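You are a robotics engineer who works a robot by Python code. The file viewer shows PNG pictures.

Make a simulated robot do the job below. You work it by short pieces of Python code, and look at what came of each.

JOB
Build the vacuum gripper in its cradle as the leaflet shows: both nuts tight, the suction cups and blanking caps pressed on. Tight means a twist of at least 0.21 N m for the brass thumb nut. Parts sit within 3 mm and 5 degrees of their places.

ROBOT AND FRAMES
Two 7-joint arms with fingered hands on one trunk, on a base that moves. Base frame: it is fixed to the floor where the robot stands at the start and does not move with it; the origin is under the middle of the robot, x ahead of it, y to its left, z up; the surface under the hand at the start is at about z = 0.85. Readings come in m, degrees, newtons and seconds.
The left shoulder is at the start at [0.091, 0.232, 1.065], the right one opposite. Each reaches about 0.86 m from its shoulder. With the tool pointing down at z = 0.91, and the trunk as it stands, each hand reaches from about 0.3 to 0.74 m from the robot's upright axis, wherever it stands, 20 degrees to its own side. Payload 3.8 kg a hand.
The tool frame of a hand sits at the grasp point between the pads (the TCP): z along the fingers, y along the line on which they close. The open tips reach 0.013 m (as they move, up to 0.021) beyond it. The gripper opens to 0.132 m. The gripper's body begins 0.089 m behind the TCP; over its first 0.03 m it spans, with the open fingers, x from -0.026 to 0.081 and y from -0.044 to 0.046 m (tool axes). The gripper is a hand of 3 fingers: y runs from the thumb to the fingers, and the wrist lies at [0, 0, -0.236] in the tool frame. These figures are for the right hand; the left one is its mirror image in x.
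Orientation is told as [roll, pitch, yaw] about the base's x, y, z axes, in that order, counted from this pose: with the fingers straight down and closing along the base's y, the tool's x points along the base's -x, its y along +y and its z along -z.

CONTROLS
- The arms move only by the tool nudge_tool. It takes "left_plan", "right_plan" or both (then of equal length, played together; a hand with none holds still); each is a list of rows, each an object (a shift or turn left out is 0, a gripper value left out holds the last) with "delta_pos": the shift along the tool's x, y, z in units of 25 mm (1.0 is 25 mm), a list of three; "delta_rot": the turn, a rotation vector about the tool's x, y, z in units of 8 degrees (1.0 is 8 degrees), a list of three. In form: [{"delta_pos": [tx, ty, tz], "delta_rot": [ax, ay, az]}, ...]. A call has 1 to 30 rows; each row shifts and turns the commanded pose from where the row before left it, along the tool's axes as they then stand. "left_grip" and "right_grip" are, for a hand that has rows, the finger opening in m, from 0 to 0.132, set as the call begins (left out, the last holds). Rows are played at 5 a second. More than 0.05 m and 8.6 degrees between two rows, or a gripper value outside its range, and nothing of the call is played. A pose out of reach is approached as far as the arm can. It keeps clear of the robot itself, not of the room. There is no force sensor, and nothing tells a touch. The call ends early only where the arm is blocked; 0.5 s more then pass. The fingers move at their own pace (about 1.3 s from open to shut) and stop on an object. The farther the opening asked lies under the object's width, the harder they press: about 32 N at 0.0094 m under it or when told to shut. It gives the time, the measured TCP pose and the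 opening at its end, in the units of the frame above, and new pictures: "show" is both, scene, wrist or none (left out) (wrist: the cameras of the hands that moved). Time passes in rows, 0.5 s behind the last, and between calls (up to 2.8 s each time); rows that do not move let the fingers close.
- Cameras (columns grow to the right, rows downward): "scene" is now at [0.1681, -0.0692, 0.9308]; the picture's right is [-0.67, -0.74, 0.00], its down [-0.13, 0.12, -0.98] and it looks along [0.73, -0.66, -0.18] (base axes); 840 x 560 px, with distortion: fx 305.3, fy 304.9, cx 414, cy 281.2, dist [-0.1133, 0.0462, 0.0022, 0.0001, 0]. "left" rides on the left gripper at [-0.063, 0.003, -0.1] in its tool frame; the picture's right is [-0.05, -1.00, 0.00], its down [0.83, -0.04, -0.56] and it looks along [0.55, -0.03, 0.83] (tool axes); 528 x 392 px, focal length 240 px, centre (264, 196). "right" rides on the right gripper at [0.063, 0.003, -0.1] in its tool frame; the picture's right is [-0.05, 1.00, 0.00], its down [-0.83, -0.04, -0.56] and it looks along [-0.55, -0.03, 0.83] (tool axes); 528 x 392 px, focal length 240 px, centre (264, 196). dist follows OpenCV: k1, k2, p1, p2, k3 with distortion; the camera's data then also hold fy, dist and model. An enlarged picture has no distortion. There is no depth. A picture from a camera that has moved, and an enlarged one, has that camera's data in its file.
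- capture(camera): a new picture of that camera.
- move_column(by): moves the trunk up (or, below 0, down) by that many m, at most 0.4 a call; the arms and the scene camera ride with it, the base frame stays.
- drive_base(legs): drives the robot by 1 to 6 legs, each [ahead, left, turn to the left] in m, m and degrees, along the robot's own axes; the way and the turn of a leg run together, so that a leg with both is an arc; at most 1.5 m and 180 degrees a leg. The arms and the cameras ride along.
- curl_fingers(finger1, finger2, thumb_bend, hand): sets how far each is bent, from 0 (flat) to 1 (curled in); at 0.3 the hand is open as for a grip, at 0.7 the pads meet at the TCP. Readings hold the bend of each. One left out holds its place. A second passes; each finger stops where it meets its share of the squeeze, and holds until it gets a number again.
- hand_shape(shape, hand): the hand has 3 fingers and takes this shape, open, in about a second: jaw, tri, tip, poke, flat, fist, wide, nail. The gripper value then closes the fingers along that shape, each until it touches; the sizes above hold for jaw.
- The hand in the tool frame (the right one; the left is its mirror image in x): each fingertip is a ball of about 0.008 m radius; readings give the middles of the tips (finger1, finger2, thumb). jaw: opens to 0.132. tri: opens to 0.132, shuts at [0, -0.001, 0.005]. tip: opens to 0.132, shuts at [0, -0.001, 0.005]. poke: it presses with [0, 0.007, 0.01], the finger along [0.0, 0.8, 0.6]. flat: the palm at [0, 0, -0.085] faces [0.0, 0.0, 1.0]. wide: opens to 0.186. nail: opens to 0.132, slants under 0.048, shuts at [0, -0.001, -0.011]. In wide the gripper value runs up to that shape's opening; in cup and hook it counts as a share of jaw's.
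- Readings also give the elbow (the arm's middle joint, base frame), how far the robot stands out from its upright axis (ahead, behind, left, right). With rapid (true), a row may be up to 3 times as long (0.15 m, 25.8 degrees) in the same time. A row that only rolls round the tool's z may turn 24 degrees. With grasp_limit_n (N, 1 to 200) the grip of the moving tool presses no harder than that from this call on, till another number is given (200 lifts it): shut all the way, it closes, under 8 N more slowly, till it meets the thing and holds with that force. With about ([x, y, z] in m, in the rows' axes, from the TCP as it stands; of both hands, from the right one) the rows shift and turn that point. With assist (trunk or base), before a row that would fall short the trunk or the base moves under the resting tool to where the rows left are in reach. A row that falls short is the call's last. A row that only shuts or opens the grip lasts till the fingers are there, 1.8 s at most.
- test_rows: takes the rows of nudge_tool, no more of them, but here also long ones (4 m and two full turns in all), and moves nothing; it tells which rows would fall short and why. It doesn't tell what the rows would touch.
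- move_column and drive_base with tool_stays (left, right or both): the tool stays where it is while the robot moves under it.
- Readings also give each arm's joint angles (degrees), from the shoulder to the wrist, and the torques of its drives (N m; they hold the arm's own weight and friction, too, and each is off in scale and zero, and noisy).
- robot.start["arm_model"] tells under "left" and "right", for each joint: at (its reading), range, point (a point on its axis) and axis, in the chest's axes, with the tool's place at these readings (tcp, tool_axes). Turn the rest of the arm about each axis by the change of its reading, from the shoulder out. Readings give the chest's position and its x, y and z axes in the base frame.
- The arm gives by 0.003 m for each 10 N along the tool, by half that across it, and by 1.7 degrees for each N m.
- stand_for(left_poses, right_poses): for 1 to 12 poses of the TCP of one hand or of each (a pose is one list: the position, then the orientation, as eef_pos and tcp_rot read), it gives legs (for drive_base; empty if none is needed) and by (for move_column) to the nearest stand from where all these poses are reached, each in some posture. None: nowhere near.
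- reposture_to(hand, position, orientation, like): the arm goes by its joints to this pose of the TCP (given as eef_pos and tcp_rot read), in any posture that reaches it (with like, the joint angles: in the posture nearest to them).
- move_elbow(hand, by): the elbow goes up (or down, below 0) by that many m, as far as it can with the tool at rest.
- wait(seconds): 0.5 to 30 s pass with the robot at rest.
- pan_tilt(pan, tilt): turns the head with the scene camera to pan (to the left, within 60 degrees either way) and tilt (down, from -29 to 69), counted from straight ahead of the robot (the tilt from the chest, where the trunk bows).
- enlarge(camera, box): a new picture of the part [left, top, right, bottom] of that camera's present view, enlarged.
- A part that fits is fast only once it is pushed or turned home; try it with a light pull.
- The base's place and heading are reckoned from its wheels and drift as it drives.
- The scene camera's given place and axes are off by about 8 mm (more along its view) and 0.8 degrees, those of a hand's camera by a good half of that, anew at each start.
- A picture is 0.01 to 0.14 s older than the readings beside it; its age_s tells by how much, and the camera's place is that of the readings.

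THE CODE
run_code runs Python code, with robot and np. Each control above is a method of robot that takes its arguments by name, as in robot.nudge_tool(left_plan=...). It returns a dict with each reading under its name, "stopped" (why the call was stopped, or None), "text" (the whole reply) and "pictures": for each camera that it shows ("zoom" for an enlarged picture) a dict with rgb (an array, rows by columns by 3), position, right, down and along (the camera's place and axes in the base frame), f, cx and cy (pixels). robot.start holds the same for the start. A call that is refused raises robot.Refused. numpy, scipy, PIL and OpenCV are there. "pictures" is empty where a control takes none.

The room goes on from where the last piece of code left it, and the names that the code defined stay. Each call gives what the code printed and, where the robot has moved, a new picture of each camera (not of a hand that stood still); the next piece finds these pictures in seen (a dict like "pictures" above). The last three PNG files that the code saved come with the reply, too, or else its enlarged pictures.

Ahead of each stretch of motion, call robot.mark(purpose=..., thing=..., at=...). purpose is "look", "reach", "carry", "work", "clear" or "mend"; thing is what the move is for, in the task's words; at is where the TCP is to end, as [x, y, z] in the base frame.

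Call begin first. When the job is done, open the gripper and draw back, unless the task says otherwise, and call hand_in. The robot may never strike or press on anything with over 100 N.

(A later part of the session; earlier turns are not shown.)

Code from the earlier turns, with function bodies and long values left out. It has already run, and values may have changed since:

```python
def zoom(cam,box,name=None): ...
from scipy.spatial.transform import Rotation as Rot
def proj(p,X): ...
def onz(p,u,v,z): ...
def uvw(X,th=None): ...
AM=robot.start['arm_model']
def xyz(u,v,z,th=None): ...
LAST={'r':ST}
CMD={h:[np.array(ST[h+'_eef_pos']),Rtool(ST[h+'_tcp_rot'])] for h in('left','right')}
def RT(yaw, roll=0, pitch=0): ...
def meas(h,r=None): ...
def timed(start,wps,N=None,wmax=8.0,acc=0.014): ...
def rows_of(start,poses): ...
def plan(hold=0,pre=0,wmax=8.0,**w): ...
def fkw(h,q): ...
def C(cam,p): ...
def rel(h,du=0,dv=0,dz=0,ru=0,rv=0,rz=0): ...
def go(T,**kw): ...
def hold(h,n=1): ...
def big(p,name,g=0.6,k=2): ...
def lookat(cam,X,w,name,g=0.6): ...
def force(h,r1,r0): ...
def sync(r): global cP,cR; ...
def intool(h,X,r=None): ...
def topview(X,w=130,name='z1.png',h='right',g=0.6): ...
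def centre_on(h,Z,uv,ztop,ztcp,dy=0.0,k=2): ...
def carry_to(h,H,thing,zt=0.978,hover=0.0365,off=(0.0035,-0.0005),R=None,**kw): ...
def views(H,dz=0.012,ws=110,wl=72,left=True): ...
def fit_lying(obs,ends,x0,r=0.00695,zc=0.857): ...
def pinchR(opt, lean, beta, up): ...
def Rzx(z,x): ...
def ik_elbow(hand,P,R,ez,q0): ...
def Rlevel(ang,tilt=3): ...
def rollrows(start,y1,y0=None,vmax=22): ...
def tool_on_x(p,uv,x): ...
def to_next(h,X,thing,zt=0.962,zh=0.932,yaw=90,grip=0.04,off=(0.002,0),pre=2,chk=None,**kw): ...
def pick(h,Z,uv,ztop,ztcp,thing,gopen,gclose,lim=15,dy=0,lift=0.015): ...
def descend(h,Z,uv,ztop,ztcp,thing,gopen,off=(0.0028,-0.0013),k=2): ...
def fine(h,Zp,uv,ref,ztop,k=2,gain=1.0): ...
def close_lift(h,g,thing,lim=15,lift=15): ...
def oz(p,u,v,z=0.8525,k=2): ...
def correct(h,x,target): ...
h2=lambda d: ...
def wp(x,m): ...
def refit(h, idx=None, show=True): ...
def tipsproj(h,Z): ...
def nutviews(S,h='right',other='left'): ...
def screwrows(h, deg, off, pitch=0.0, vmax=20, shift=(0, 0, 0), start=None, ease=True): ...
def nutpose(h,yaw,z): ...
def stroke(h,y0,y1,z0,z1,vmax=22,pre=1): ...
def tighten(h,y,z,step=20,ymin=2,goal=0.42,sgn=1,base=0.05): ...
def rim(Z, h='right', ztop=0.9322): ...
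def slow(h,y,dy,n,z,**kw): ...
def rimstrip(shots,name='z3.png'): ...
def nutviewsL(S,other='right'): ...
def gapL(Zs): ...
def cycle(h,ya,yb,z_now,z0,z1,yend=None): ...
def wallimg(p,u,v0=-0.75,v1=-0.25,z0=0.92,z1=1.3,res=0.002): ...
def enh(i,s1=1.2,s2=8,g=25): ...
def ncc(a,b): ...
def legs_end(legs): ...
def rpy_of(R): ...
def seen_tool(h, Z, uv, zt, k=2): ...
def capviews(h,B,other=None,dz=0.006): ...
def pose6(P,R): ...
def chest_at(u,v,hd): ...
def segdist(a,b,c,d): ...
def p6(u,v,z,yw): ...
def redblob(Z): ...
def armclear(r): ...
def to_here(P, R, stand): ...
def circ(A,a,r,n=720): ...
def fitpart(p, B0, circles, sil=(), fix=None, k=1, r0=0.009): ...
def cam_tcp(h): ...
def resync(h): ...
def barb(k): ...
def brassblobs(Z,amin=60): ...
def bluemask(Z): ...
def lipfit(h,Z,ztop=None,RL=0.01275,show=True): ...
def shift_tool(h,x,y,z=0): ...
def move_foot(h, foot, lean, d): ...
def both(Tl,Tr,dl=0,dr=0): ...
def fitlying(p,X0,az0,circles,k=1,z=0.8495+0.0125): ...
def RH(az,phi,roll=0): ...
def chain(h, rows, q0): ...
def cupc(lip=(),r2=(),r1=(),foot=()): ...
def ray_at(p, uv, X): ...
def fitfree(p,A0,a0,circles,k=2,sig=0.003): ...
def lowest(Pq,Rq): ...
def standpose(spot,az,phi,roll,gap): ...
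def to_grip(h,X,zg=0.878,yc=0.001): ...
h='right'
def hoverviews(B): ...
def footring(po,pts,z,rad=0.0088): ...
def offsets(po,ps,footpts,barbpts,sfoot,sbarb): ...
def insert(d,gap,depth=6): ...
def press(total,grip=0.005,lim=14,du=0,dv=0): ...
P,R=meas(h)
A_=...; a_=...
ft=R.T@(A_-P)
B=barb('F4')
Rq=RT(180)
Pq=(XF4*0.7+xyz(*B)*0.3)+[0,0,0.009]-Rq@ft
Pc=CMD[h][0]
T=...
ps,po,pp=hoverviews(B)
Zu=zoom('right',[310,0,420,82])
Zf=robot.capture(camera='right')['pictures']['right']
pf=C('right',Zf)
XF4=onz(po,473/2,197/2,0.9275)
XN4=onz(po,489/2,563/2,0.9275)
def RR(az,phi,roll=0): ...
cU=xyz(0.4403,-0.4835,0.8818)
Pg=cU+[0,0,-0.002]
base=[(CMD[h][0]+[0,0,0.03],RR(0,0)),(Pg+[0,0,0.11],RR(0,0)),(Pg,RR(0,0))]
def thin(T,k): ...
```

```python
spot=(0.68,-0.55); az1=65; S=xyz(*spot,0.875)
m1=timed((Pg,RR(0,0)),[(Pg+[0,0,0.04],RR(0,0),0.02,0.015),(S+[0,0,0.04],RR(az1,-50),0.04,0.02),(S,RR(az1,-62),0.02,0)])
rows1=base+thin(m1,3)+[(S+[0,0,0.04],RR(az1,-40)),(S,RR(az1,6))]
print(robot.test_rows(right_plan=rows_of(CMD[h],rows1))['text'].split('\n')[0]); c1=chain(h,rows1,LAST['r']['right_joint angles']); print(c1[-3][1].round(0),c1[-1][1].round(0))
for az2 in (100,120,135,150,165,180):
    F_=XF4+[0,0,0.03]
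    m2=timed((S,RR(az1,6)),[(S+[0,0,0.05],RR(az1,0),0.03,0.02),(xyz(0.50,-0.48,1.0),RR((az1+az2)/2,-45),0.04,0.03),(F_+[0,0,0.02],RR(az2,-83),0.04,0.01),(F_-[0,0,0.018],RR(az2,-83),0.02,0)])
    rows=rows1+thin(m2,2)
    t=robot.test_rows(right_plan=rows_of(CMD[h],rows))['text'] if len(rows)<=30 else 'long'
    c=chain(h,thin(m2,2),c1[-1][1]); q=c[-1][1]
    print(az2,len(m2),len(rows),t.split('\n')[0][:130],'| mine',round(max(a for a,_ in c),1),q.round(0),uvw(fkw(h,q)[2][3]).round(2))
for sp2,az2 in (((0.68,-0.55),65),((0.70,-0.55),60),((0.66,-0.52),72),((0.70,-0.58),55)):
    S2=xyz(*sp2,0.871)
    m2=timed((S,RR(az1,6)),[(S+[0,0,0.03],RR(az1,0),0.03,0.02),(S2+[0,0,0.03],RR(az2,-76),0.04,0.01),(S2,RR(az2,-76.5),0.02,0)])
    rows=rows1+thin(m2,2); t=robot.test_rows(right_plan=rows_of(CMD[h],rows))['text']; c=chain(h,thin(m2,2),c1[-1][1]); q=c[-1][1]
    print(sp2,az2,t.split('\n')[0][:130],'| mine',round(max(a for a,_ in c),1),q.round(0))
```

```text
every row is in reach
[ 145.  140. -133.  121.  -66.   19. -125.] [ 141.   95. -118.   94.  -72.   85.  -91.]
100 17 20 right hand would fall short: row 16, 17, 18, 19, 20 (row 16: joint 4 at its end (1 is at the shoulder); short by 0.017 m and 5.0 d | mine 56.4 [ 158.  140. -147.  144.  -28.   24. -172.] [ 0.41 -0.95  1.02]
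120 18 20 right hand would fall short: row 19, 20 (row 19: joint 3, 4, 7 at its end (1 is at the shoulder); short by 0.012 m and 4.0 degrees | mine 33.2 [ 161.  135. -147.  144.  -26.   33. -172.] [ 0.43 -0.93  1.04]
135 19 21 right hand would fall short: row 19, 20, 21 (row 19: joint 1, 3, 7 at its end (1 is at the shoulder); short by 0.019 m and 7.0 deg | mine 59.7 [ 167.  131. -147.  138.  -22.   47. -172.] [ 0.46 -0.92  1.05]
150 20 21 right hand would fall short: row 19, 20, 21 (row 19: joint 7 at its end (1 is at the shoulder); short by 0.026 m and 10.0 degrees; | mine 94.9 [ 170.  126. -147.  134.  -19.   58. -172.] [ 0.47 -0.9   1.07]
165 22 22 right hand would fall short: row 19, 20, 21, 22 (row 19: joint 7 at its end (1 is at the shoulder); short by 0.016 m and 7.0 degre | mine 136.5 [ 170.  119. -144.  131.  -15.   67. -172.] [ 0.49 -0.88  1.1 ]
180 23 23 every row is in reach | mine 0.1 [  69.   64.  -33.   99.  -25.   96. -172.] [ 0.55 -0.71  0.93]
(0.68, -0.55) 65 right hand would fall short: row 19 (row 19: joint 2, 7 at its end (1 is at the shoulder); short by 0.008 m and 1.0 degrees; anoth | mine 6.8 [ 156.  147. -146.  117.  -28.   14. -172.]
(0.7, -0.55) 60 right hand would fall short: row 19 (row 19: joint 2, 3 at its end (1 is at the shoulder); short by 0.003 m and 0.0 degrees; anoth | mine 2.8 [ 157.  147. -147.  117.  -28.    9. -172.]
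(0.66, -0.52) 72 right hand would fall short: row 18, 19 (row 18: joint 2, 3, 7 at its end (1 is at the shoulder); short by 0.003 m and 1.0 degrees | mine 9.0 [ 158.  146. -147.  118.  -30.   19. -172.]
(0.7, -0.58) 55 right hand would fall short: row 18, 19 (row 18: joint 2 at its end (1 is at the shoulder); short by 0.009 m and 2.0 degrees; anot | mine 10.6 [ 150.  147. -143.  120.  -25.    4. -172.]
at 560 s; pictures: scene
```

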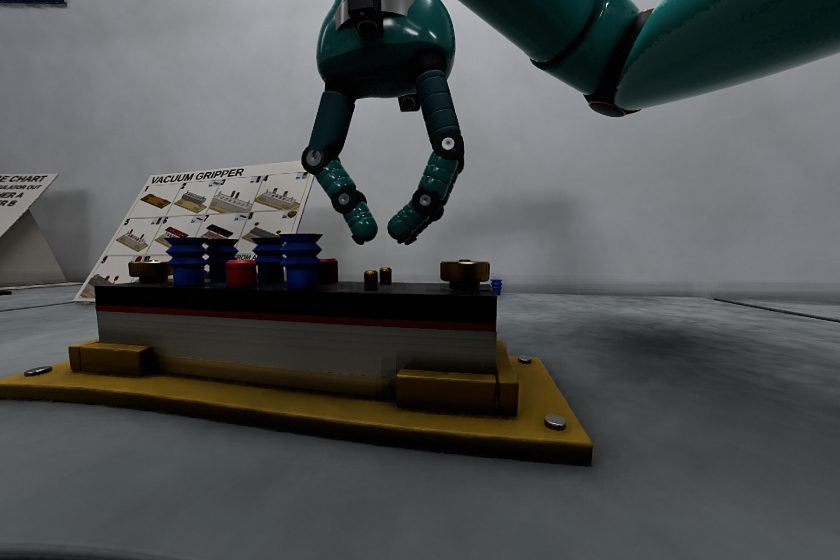

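```python
for sp in ((0.68,-0.52),(0.72,-0.51),(0.66,-0.50),(0.74,-0.50)):
  for az2 in (44,50,56,62):
    S=xyz(*sp,0.875); S2=xyz(*sp,0.871)
    m1=timed((Pg,RR(0,0)),[(Pg+[0,0,0.04],RR(0,0),0.02,0.015),(S+[0,0,0.04],RR(az2,-50),0.04,0.02),(S,RR(az2,-62),0.02,0)])
    m2=timed((S,RR(az2,6)),[(S+[0,0,0.03],RR(az2,0),0.03,0.02),(S2+[0,0,0.03],RR(az2,-76),0.04,0.01),(S2,RR(az2,-76.5),0.02,0)])
    r1_=base+thin(m1,3); rows=r1_+[(S+[0,0,0.04],RR(az2,-40)),(S,RR(az2,6))]+thin(m2,2)
    t=robot.test_rows(right_plan=rows_of(CMD[h],rows))['text']; c=chain(h,rows,LAST['r']['right_joint angles'])
    print(sp,az2,t.split('\n')[0][:70],'| mine',round(max(a for a,_ in c),1),c[len(r1_)-1][1].round(0),c[-1][1].round(0))
```

```text
(0.68, -0.52) 44 right hand would fall short: row 17, 18 (row 17: joint 2, 3, 5 at its  | mine 33.4 [ 145.  131. -137.  135. -164.   32.  -14.] [ 160.  147. -147.  133. -164.   23.  -31.]
(0.68, -0.52) 50 right hand would fall short: row 17, 18 (row 17: joint 2, 3, 5 at its  | mine 22.3 [ 135.  130. -129.  132. -163.   21.  -16.] [ 157.  147. -147.  130. -164.   14.  -33.]
(0.68, -0.52) 56 every row is in reach | mine 14.9 [ 141.  133. -133.  128. -138.   14.  -45.] [ 155.  145. -147.  126. -164.    5.  -33.]
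(0.68, -0.52) 62 right hand would fall short: row 18, 19 (row 18: joint 3 at its end (1 | mine 0.0 [ 123.  128. -120.  125. -108.    3.  -73.] [ 131.  127. -139.  122.  -95.  -21.  -94.]
(0.72, -0.51) 44 right hand would fall short: row 17, 18 (row 17: joint 3, 5 at its end | mine 39.4 [ 146.  124. -138.  127. -164.   27.  -10.] [ 161.  142. -147.  127. -164.   20.  -28.]
(0.72, -0.51) 50 right hand would fall short: row 17, 18 (row 17: joint 3, 5 at its end | mine 31.3 [ 136.  124. -130.  124. -163.   17.  -13.] [ 158.  140. -147.  123. -164.   11.  -28.]
(0.72, -0.51) 56 every row is in reach | mine 25.3 [ 144.  126. -136.  120. -131.   11.  -49.] [ 156.  137. -147.  119. -164.    2.  -28.]
(0.72, -0.51) 62 right hand would fall short: row 18, 19 (row 18: joint 3 at its end (1 | mine 24.6 [ 138.  124. -131.  116.  -65.    6. -117.] [ 156.  136. -147.  116.  -21.    5. -172.]
(0.66, -0.5) 44 right hand would fall short: row 16, 17, 18 (row 16: joint 3, 5 at its | mine 42.8 [ 157.  131. -147.  138. -164.   39.  -16.] [ 160.  147. -147.  137. -164.   28.  -30.]
(0.66, -0.5) 50 right hand would fall short: row 17, 18 (row 17: joint 3, 5 at its end | mine 31.9 [ 143.  129. -136.  136. -164.   28.  -15.] [ 158.  147. -147.  134. -164.   19.  -33.]
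(0.66, -0.5) 56 right hand would fall short: row 17, 18 (row 17: joint 3, 5 at its end | mine 23.4 [ 139.  130. -133.  133. -156.   18.  -26.] [ 155.  144. -147.  131. -164.   10.  -33.]
(0.66, -0.5) 62 every row is in reach | mine 0.0 [ 136.  129. -130.  129. -134.   10.  -50.] [ 142.  129. -147.  126.  -80.  -17. -112.]
(0.74, -0.5) 44 right hand would fall short: row 16, 17, 18 (row 16: joint 3, 5 at its | mine 46.7 [ 150.  120. -142.  122. -164.   26.   -8.] [ 161.  137. -147.  123. -164.   19.  -23.]
(0.74, -0.5) 50 right hand would fall short: row 17, 18 (row 17: joint 3, 5 at its end | mine 39.2 [ 136.  120. -131.  119. -164.   16.   -9.] [ 158.  135. -147.  120. -164.   10.  -24.]
(0.74, -0.5) 56 right hand would fall short: row 17, 18 (row 17: joint 3 at its end (1 | mine 33.7 [ 147.  122. -140.  115. -131.    9.  -48.] [ 156.  133. -147.  116. -164.    2.  -24.]
(0.74, -0.5) 62 right hand would fall short: row 18, 19 (row 18: joint 3, 7 at its end | mine 34.1 [ 145.  121. -138.  111.  -54.    7. -126.] [ 157.  132. -147.  113.  -17.    5. -172.]
at 560 s; pictures: scene
```

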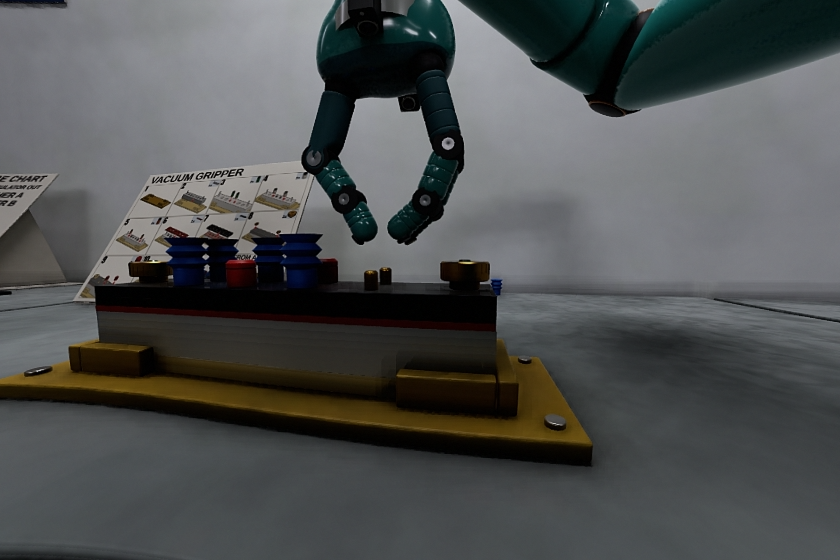

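```python
import inspect
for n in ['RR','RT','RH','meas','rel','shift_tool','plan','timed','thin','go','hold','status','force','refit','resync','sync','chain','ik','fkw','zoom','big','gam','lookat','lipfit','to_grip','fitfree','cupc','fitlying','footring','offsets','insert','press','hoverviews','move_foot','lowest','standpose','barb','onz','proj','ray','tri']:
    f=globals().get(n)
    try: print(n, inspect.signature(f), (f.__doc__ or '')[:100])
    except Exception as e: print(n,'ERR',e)
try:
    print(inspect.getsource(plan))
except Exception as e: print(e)
print(CMD)
print(Pg,cU)
p=robot.capture(camera='scene'); p2=robot.capture(camera='right')
from PIL import Image
Image.fromarray(p['pictures']['scene']['rgb']).save('s.png'); Image.fromarray(p2['pictures']['right']['rgb']).resize((1056,784)).save('r.png')
print(p['text'][:1500])
```

```text
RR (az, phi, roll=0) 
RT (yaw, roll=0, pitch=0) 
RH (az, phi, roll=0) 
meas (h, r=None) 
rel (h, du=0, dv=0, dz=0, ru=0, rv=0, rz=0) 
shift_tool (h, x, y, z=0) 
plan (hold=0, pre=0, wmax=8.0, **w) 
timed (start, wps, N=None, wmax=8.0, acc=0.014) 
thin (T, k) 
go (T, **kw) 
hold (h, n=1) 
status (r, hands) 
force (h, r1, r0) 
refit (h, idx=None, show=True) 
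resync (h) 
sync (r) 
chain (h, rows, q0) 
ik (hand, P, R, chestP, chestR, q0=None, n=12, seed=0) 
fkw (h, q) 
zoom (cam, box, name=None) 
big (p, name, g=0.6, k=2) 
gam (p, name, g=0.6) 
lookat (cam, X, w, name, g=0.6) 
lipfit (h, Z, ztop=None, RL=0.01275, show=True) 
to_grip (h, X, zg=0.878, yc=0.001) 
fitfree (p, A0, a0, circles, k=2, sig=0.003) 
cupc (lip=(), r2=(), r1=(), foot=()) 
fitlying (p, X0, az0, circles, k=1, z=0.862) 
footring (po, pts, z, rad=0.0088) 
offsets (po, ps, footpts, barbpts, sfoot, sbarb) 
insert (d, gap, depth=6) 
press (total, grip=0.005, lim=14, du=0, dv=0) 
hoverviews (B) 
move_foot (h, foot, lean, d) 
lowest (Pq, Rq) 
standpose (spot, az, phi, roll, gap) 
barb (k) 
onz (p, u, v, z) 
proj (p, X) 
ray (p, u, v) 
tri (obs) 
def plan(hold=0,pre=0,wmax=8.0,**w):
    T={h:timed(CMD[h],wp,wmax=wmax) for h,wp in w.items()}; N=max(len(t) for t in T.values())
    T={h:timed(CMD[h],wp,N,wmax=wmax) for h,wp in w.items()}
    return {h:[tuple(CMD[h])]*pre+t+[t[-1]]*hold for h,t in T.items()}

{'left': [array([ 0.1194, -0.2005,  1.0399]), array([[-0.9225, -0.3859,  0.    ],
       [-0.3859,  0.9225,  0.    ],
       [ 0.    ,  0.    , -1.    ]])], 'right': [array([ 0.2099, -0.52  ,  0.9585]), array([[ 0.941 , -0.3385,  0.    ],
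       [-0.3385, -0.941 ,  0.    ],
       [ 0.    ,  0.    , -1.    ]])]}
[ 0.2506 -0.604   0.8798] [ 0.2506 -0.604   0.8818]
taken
at 560 s; pictures: s.png, r.png
```

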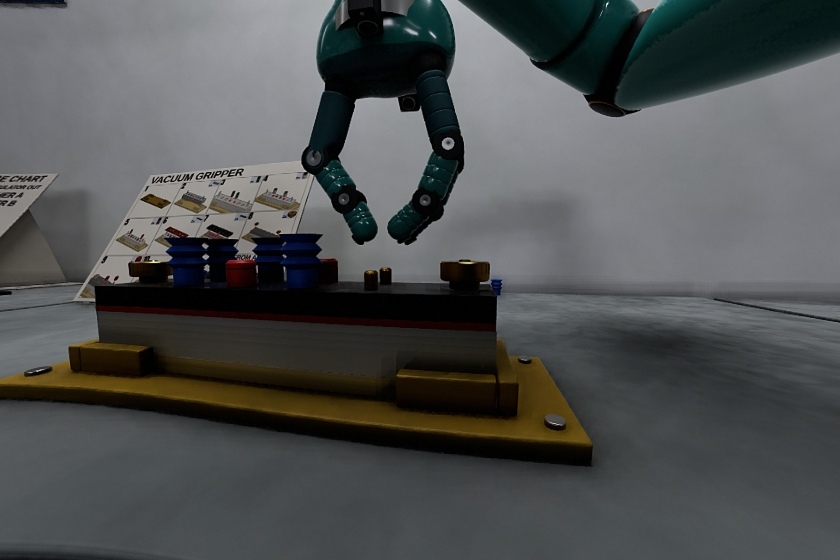

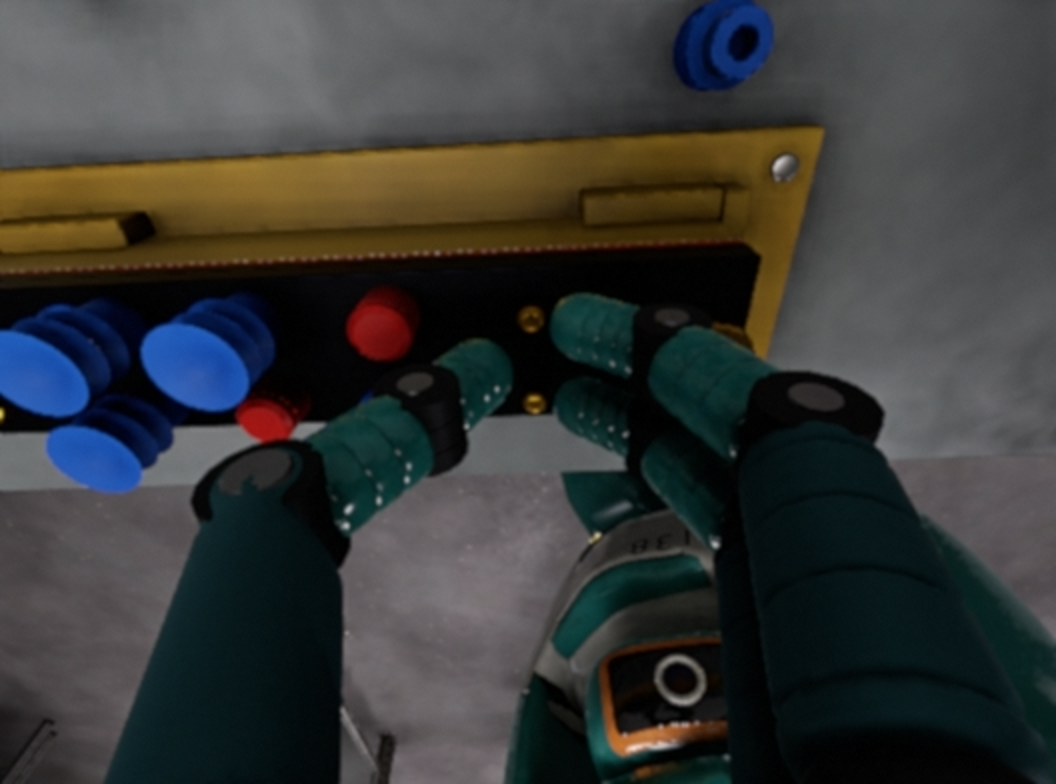

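```python
h='right'
R0=CMD[h][1]
hov=cU-R0[:,1]*0.0024; hov[2]=0.912
robot.mark(purpose='mend',thing='dropped suction cup (stands neck up)',at=[float(x) for x in hov])
T=plan(right=[(xyz(0.40,-0.445,0.968),R0,0.03,0.02),(np.r_[hov[:2],0.962],R0,0.025,0.015),(hov,R0,0.018,0)])
print(len(T[h]),[uvw(p).round(3) for p,_ in T[h]])
r=go(T,right_grip=0.029,grasp_limit_n=200)
Z=zoom('right',[180,110,350,236]); big(Z,'z1.png',0.6)
pz=C(h,Z); print(proj(pz,cU)*2)
```

```text
8 [array([ 0.378, -0.423,  0.96 ]), array([ 0.391, -0.436,  0.965]), array([ 0.41 , -0.454,  0.966]), array([ 0.428, -0.47 ,  0.964]), array([ 0.44 , -0.481,  0.952]), array([ 0.44 , -0.481,  0.935]), array([ 0.44 , -0.481,  0.918]), array([ 0.44 , -0.481,  0.912])]
right t 562.3 uvz [ 0.4421 -0.4827  0.9119] rpy [  0.1  -0.3 180. ] | meas-cmd mm [ 1.8 -1.6 -0.1] deg [-0.1 -0.3  0. ] gap 0.0289
   q [113.4, 91.1, -62.5, 136.2, -69.3, 92.1, 26.5] tq [8.59, 3.42, 4.75, -1.82, -0.07, 0.06, 0.08] 
   tips [[0.0119, 0.0223, 0.0049], [-0.0122, 0.0217, 0.0054], [0.0005, -0.0234, 0.0035]] bend [0.61, 0.61, 0.61]
[568.8709 339.4113]
at 562 s; pictures: scene, right, z1.png
```

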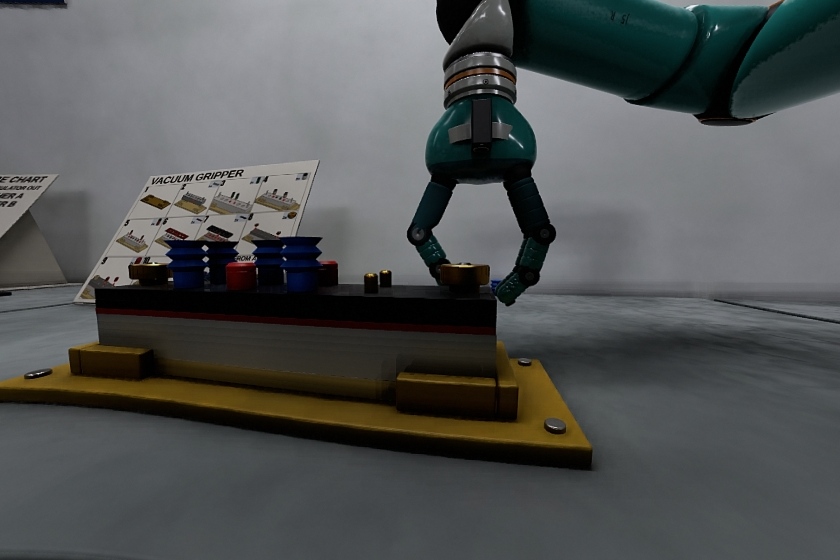

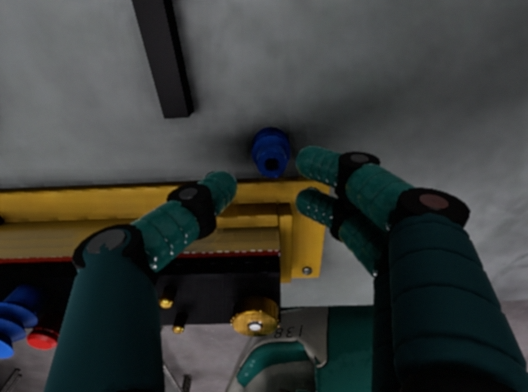

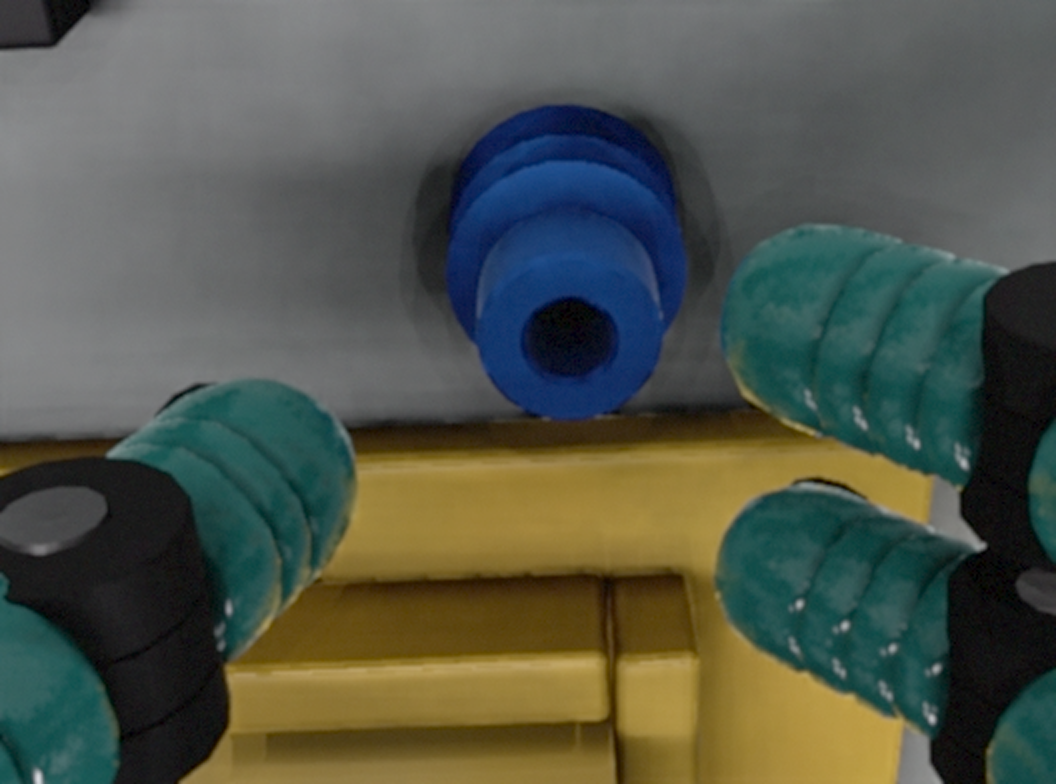

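```python
Xn=onz(pz,570/2,338/2,0.8818); print(uvw(Xn))
robot.mark(purpose='mend',thing='dropped suction cup: grip by its neck',at=[float(Xn[0]),float(Xn[1]),0.880])
r=go(plan(right=to_grip(h,Xn,zg=0.8803,yc=0.0024)))
Z=zoom('right',[180,120,350,266]); big(Z,'z1.png',0.6); pz=C(h,Z)
P,R=meas(h); print('expected',proj(pz,np.r_[(P+R[:,1]*0.0024)[:2],0.8818])*2)
```

```text
[ 0.4404 -0.4836  0.8818]
right t 563.5 uvz [ 0.4392 -0.482   0.881 ] rpy [  0.1  -0.3 180. ] | meas-cmd mm [ 0.5 -2.4  0.6] deg [-0.1 -0.3  0. ] gap 0.0289
   q [109.4, 90.0, -64.3, 138.0, -74.4, 88.8, 27.8] tq [8.22, 4.05, 4.58, -1.3, -0.11, 0.04, 0.01] 
   tips [[0.0119, 0.0223, 0.0049], [-0.0122, 0.0217, 0.0054], [0.0005, -0.0234, 0.0035]] bend [0.61, 0.61, 0.61]
expected [600.9592 394.565 ]
at 564 s; pictures: scene, right, z1.png
```

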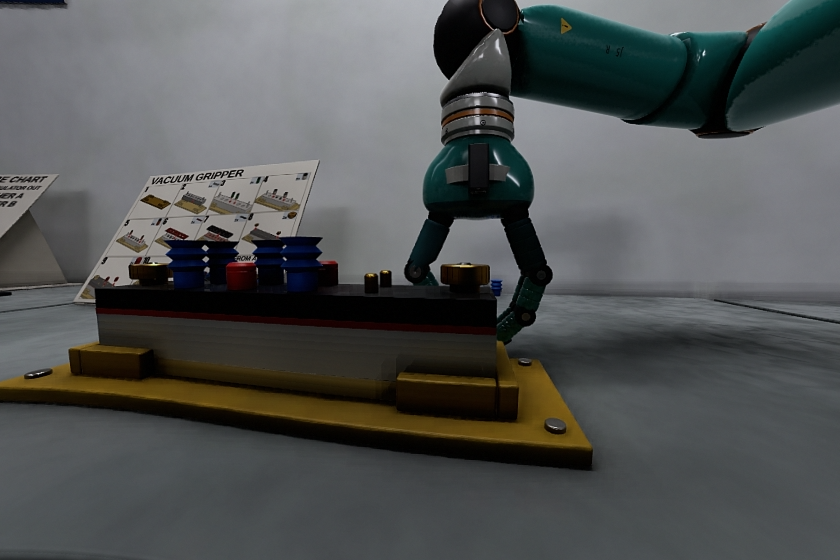

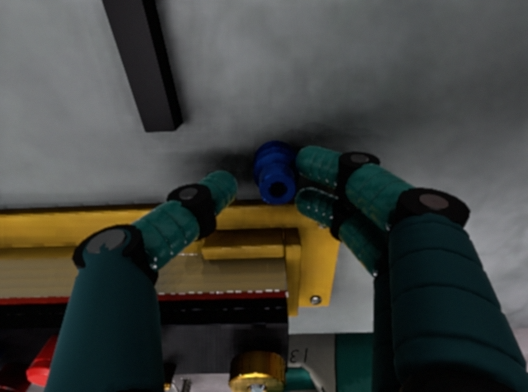

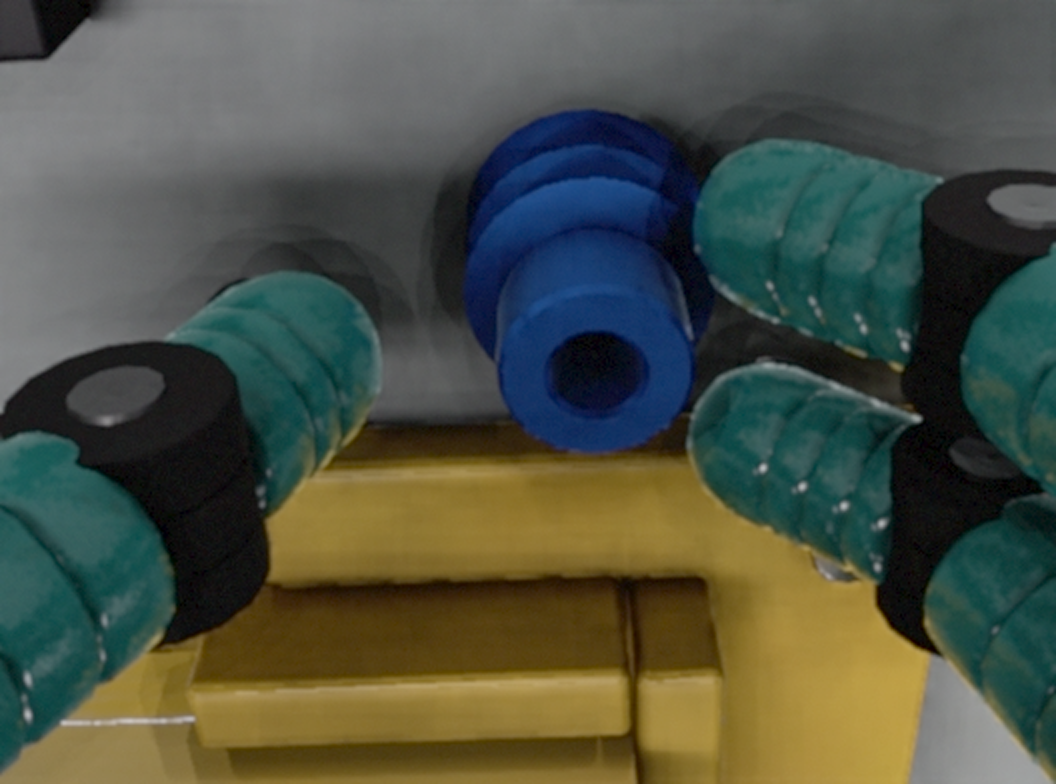

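```python
Xn=onz(pz,597/2,371/2,0.8818); print(uvw(Xn),(R.T@(Xn-P)*1000).round(1))
for t in LAST['r']['right_fingertips']: print((proj(pz,P+R@np.array(t))*2).round())
A,a=fitfree(pz,Xn,np.array([0,0,-1.]),cupc(lip=[(590,110),(520,130),(660,133),(480,175)],r2=[(590,145),(530,162),(640,157)],r1=[(590,178),(520,200),(470,260),(465,290),(478,338)],foot=[(597,284),(498,370),(597,452),(693,370),(530,432),(668,425)]),sig=0.002)
print(uvw(A),uvw(a),(R.T@(A-P)*1000).round(1))
```

```text
[ 0.4417 -0.4841  0.8818] [ 2.5  2.1 -0.8]
[823. 236.]
[797. 457.]
[321. 376.]
rms 0.94
[ 0.4411 -0.484   0.8812] [-0.0136 -0.0063 -0.9999] [ 1.9  2.  -0.2]
at 564 s; pictures: none, as the robot has not moved
```

```python
r=go({h:[shift_tool(h,2.0,1.0,0.5)]*2})
r=go(hold(h,4),right_grip=0.008,grasp_limit_n=10)
Z=zoom('right',[180,120,350,266]); big(Z,'z1.png',0.6); pz=C(h,Z)
```

```text
right t 564.0 uvz [ 0.4409 -0.4813  0.8803] rpy [  0.1  -0.3 180. ] | meas-cmd mm [ 0.3 -0.7  0.4] deg [-0.1 -0.3  0. ] gap 0.0289
   q [109.1, 90.4, -64.2, 137.8, -74.5, 88.8, 27.3] tq [8.26, 3.97, 4.82, -1.66, 0.0, 0.05, 0.01] 
   tips [[0.0119, 0.0223, 0.0049], [-0.0122, 0.0217, 0.0054], [0.0005, -0.0234, 0.0035]] bend [0.61, 0.61, 0.61]
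right t 565.8 uvz [ 0.4414 -0.4817  0.8807] rpy [  0.2  -0.3 180. ] | meas-cmd mm [ 0.8 -1.1  0.8] deg [-0.2 -0.3  0. ] gap 0.0113
   q [109.2, 90.4, -64.2, 137.8, -74.4, 88.9, 27.3] tq [8.43, 2.81, 4.6, -1.56, -0.19, -0.18, 0.05] 
   tips [[0.0119, 0.013, 0.0045], [-0.0119, 0.0148, 0.0046], [-0.0004, -0.0117, 0.0029]] bend [0.67, 0.66, 0.67]
at 566 s; pictures: scene, right, z1.png
```

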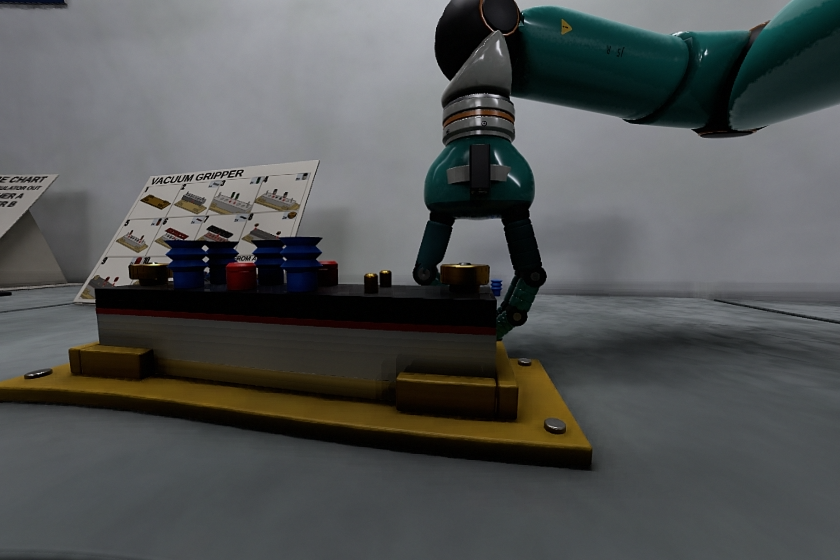

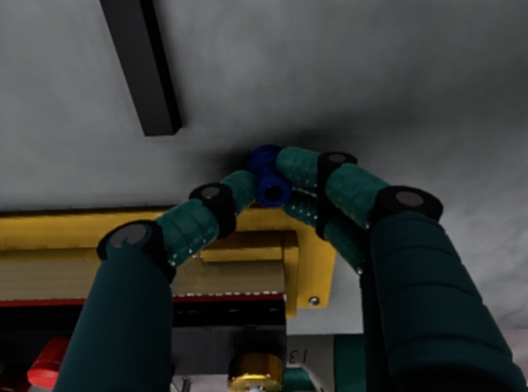

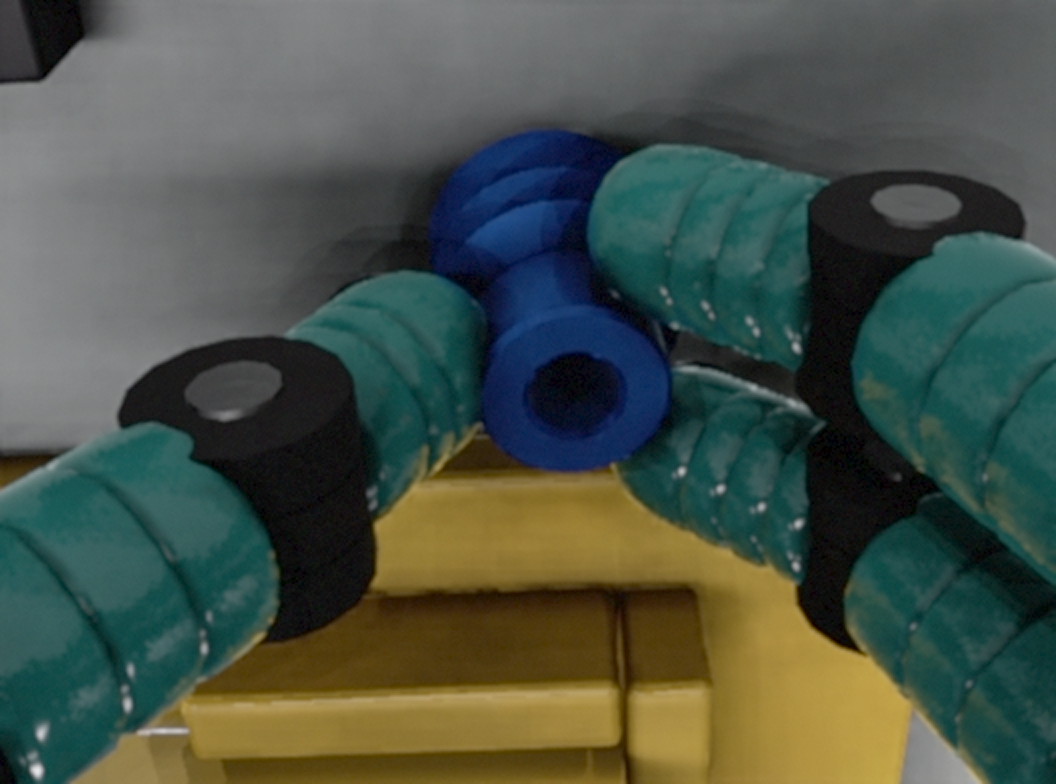

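```python
P,R=meas(h)
A,a=fitfree(pz,Xn,np.array([0,0,-1.]),cupc(lip=[(545,130),(480,150),(610,147),(440,198),(431,230)],r2=[(545,168),(490,185),(590,175)],r1=[(535,200),(490,215),(465,240)],foot=[(576,306),(483,390),(572,470),(670,385),(510,447),(640,447),(510,330)]),sig=0.004)
print(uvw(A),uvw(a),'foot tool',(R.T@(A-P)*1000).round(1),'axis tool',(R.T@a).round(3))
rs=robot.test_rows(right_plan=rows_of(CMD[h],[CMD[h]]))
print(rs['text'][:300]); print({k:rs[k] for k in rs if 'tips' in k or 'gap' in k})
```

```text
rms 2.26
[ 0.4387 -0.4845  0.8824] [-0.0135  0.0835 -0.9964] foot tool [-2.7  2.8 -1.7] axis tool [-0.008 -0.087  0.996]
every row is in reach
right fingertips at the last pose, as now bent (base frame): [[0.259, -0.62, 0.875], [0.236, -0.613, 0.876], [0.256, -0.592, 0.878]]
{'right fingertips at the last pose, as now bent (base frame)': [[0.259, -0.62, 0.875], [0.236, -0.613, 0.876], [0.256, -0.592, 0.878]]}
at 566 s; pictures: scene
```

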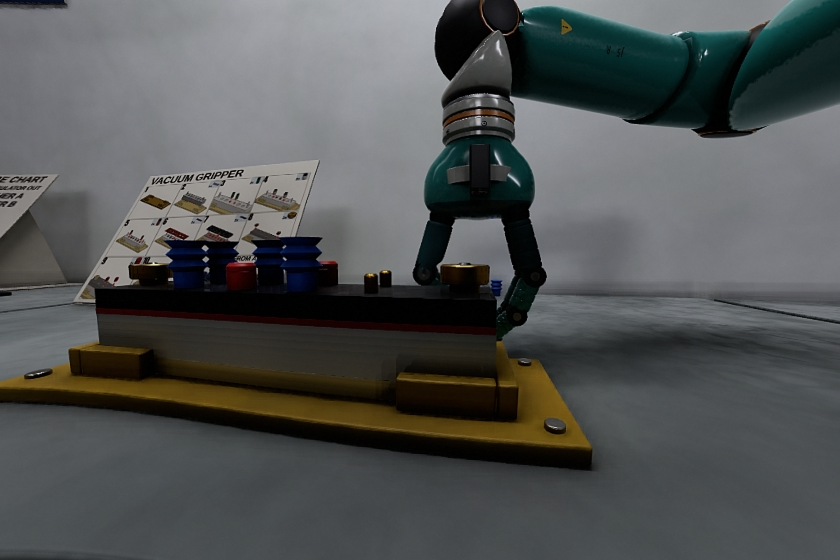

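```python
ft5=np.array([-0.0022,0.0026,-0.0013]); at5=np.array([-0.008,-0.087,0.996])
def laypose(spot,az,phi,gap):
    Rq=RR(az,phi); aw=Rq@at5; lipc=Rq@(ft5+at5*0.0323); low=lipc[2]-0.01275*np.sqrt(1-aw[2]**2)
    mid=Rq@(ft5+at5*0.016); Pq=xyz(spot[0],spot[1],0)-mid; Pq[2]=0.8495+gap-low; return Pq,Rq
def lowR(Pq,Rq): return lowest(Pq,Rq@np.diag([-1.,1,1]))
for spot,az in [((0.66,-0.50),62),((0.66,-0.51),60),((0.68,-0.52),56)]:
    Pq,Rq=laypose(spot,az,-68,0.0005); print(spot,az,uvw(Pq),lowR(Pq,Rq))
    P0,R0=CMD[h]
    wp=[(P0+[0,0,0.03],R0,0.015,0.015),(xyz(0.55,-0.515,0.925),RR(az*0.55,-22),0.03,0.04),(Pq+[0,0,0.028],RR(az,-62),0.03,0.015),(Pq+[0,0,0.006],Rq,0.01,0)]
    T=plan(right=wp); print(len(T[h]))
    rt=robot.test_rows(right_plan=rows_of(CMD[h],T[h])); print(rt['text'][:200].split('\n')[0])
    ch=chain(h,T[h],LAST['r']['right_joint angles']); print([ (round(e,1),q.round().astype(int).tolist()) for e,q in ch[3::4]+ch[-1:]])
print(AM[h]['range'])
```

```text
(0.66, -0.5) 62 [ 0.653  -0.5106  0.8756] {'neck finger': np.float64(5.0), 'nail': np.float64(4.6), 'knuckle1': np.float64(10.7), 'k1b': np.float64(8.4), 'knuckle2': np.float64(19.8), 'box': np.float64(26.0), 'palm': np.float64(33.5), 'wrist': np.float64(74.5)}
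17
every row is in reach
[(np.float64(0.0), [112, 95, -61, 138, -75, 92, 15]), (np.float64(0.0), [107, 114, -64, 142, -90, 75, -22]), (np.float64(0.0), [102, 131, -83, 141, -114, 29, -41]), (np.float64(0.0), [137, 134, -132, 130, -146, 6, -41]), (np.float64(0.0), [141, 136, -136, 130, -148, 5, -42])]
(0.66, -0.51) 60 [ 0.6526 -0.5204  0.8756] {'neck finger': np.float64(5.0), 'nail': np.float64(4.6), 'knuckle1': np.float64(10.7), 'k1b': np.float64(8.4), 'knuckle2': np.float64(19.8), 'box': np.float64(26.0), 'palm': np.float64(33.5), 'wrist': np.float64(74.5)}
17
every row is in reach
[(np.float64(0.0), [112, 95, -61, 138, -75, 92, 16]), (np.float64(0.0), [107, 114, -64, 142, -90, 75, -21]), (np.float64(0.0), [102, 132, -84, 141, -117, 29, -39]), (np.float64(0.0), [137, 136, -131, 132, -150, 7, -38]), (np.float64(0.0), [141, 138, -135, 131, -152, 7, -38])]
(0.68, -0.52) 56 [ 0.6719 -0.5299  0.8756] {'neck finger': np.float64(5.0), 'nail': np.float64(4.6), 'knuckle1': np.float64(10.7), 'k1b': np.float64(8.4), 'knuckle2': np.float64(19.8), 'box': np.float64(26.0), 'palm': np.float64(33.5), 'wrist': np.float64(74.5)}
16
every row is in reach
[(np.float64(0.0), [112, 96, -61, 138, -75, 92, 14]), (np.float64(0.0), [106, 117, -65, 142, -94, 71, -23]), (np.float64(0.0), [104, 132, -91, 138, -129, 22, -33]), (np.float64(0.0), [142, 138, -136, 130, -159, 9, -30]), (np.float64(0.0), [142, 138, -136, 130, -159, 9, -30])]
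[[-66.0, 170.0], [-23.0, 147.0], [-147.0, 147.0], [2.0, 144.0], [-164.0, 164.0], [-115.0, 115.0], [-172.0, 172.0]]
at 566 s; pictures: scene
```

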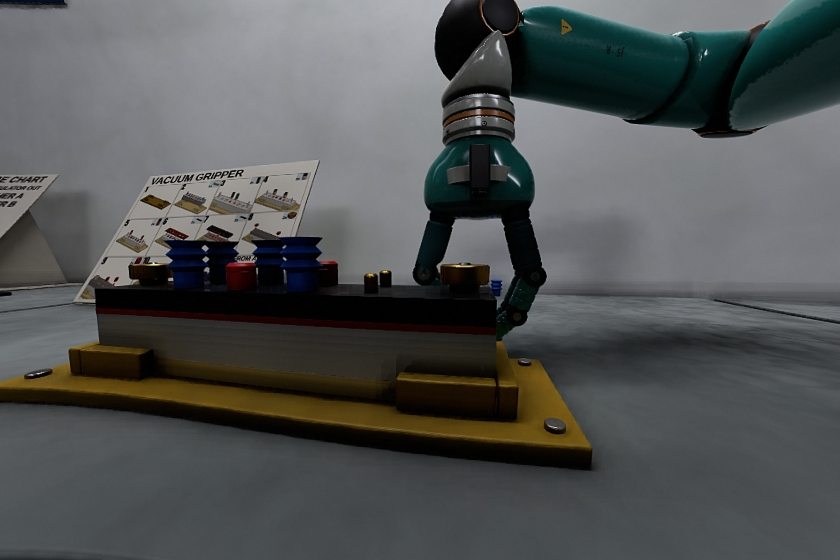

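```python
spot=(0.66,-0.51); az=61
Pq,Rq=laypose(spot,az,-65,0.0005); print(uvw(Pq),lowR(Pq,Rq))
P0,R0=CMD[h]
wp=[(P0+[0,0,0.03],R0,0.015,0.015),(xyz(0.55,-0.52,0.92),RR(az*0.55,-20),0.03,0.04),(Pq+[0,0,0.026],RR(az,-58),0.03,0.015),(Pq+[0,0,0.007],Rq,0.01,0)]
T=plan(right=wp,wmax=7); print(len(T[h]))
robot.mark(purpose='mend',thing='dropped suction cup: lay it on its side to turn it over',at=[float(x) for x in Pq])
r=go(T); print(uvw(r['right_elbow']) if 'right_elbow' in r else '')
Z=zoom('right',[180,120,350,266]); big(Z,'z1.png',0.6); pz=C(h,Z)
Zs=lookat('scene',uvw(Pq),150,'z2.png',0.5)
```

```text
[ 0.653  -0.5202  0.8768] {'neck finger': np.float64(6.1), 'nail': np.float64(5.3), 'knuckle1': np.float64(12.9), 'k1b': np.float64(10.3), 'knuckle2': np.float64(23.4), 'box': np.float64(33.1), 'palm': np.float64(39.5), 'wrist': np.float64(87.0)}
18
right t 569.9 uvz [ 0.6546 -0.5211  0.8845] rpy [  -0.1   65.1 -119.2] | meas-cmd mm [ 1.6 -0.9  0.7] deg [-0.1  0.1  0.1] gap 0.0113
   q [131.9, 134.2, -127.3, 130.5, -140.5, 5.8, -44.9] tq [1.19, -2.93, 5.76, 0.62, 0.02, -0.49, 0.0] 
   tips [[0.0125, 0.0121, 0.0049], [-0.0121, 0.0137, 0.0055], [-0.0004, -0.0117, 0.0029]] bend [0.67, 0.66, 0.67]
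[ 0.407  -0.9481  1.0909]
at 570 s; pictures: scene, right, z1.png, z2.png
```

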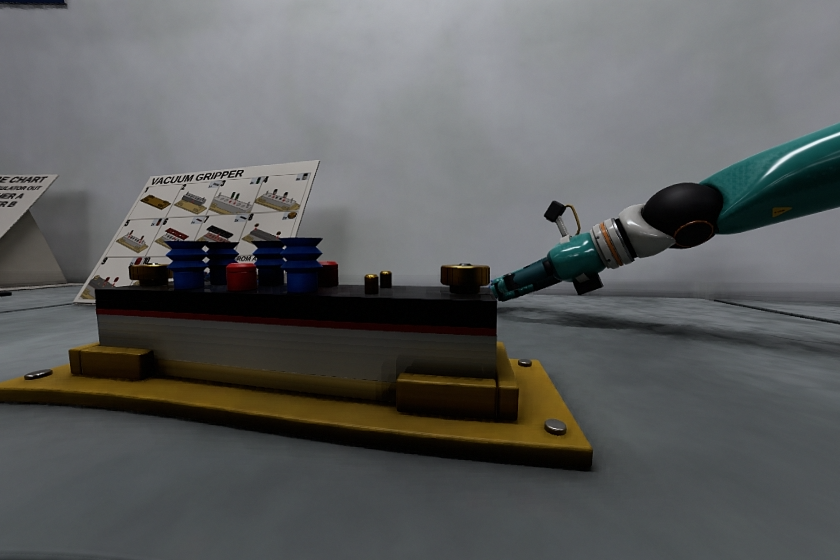

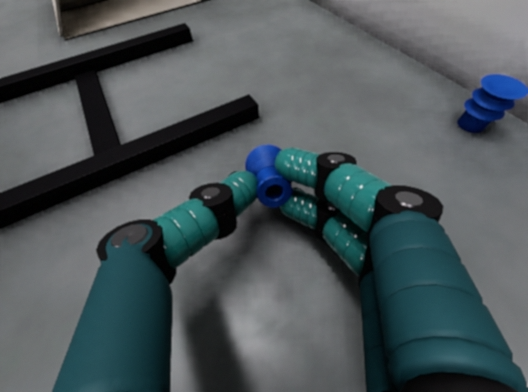

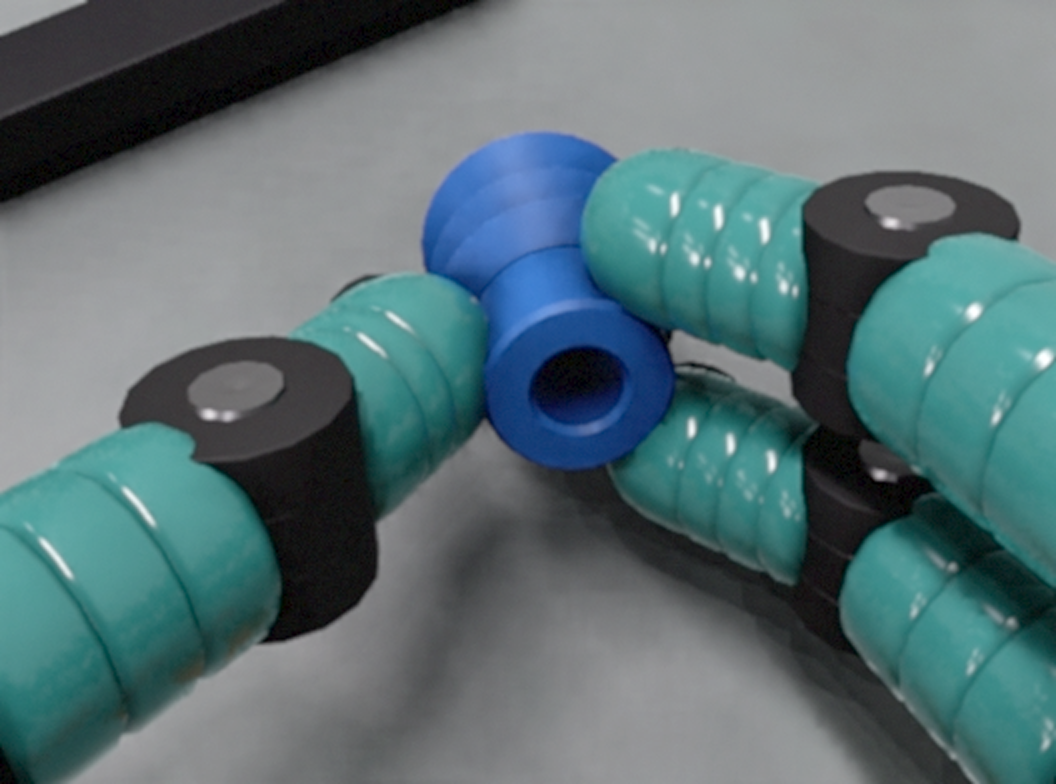

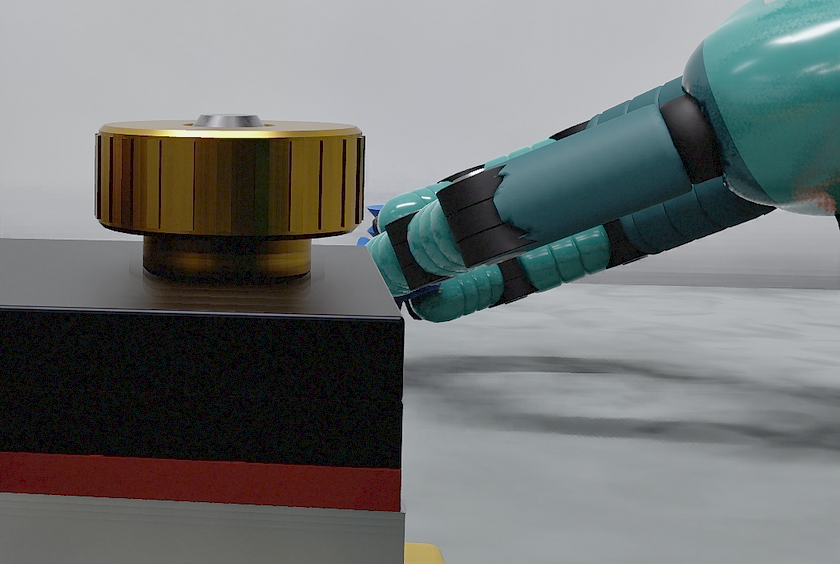

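```python
r0=LAST['r']
r=go({h:[rel(h,0,0,-z) for z in (3,6,7.8)]}); print(force(h,r,r0))
r=go(hold(h,3),right_grip=0.040)
Z=zoom('right',[160,100,370,266]); big(Z,'z1.png',0.6); pz=C(h,Z)
```

```text
right t 570.8 uvz [ 0.6558 -0.5207  0.876 ] rpy [  -0.1   65.1 -119.2] | meas-cmd mm [ 2.8 -0.5  0. ] deg [-0.1  0.1  0.1] gap 0.0104
   q [135.4, 134.5, -131.3, 129.9, -142.0, 6.1, -45.0] tq [1.43, -2.92, 5.68, 0.45, -0.09, -0.55, 0.02] 
   tips [[0.0125, 0.0121, 0.0049], [-0.0121, 0.0137, 0.0055], [-0.0001, -0.013, 0.0036]] bend [0.68, 0.67, 0.67]
[ 0.4  0.4 -0. ]
right t 572.6 uvz [ 0.6555 -0.5206  0.876 ] rpy [  -0.2   65.  -119.3] | meas-cmd mm [ 2.5 -0.5  0. ] deg [-0.1  0.   0.1] gap 0.0401
   q [135.3, 134.5, -131.3, 130.0, -142.0, 6.0, -45.0] tq [1.57, -3.25, 5.52, 0.57, -0.08, -0.5, 0.03] 
   tips [[0.0129, 0.0288, 0.0048], [-0.0126, 0.028, 0.005], [0.0001, -0.0285, 0.0042]] bend [0.58, 0.58, 0.58]
at 573 s; pictures: scene, right, z1.png
```

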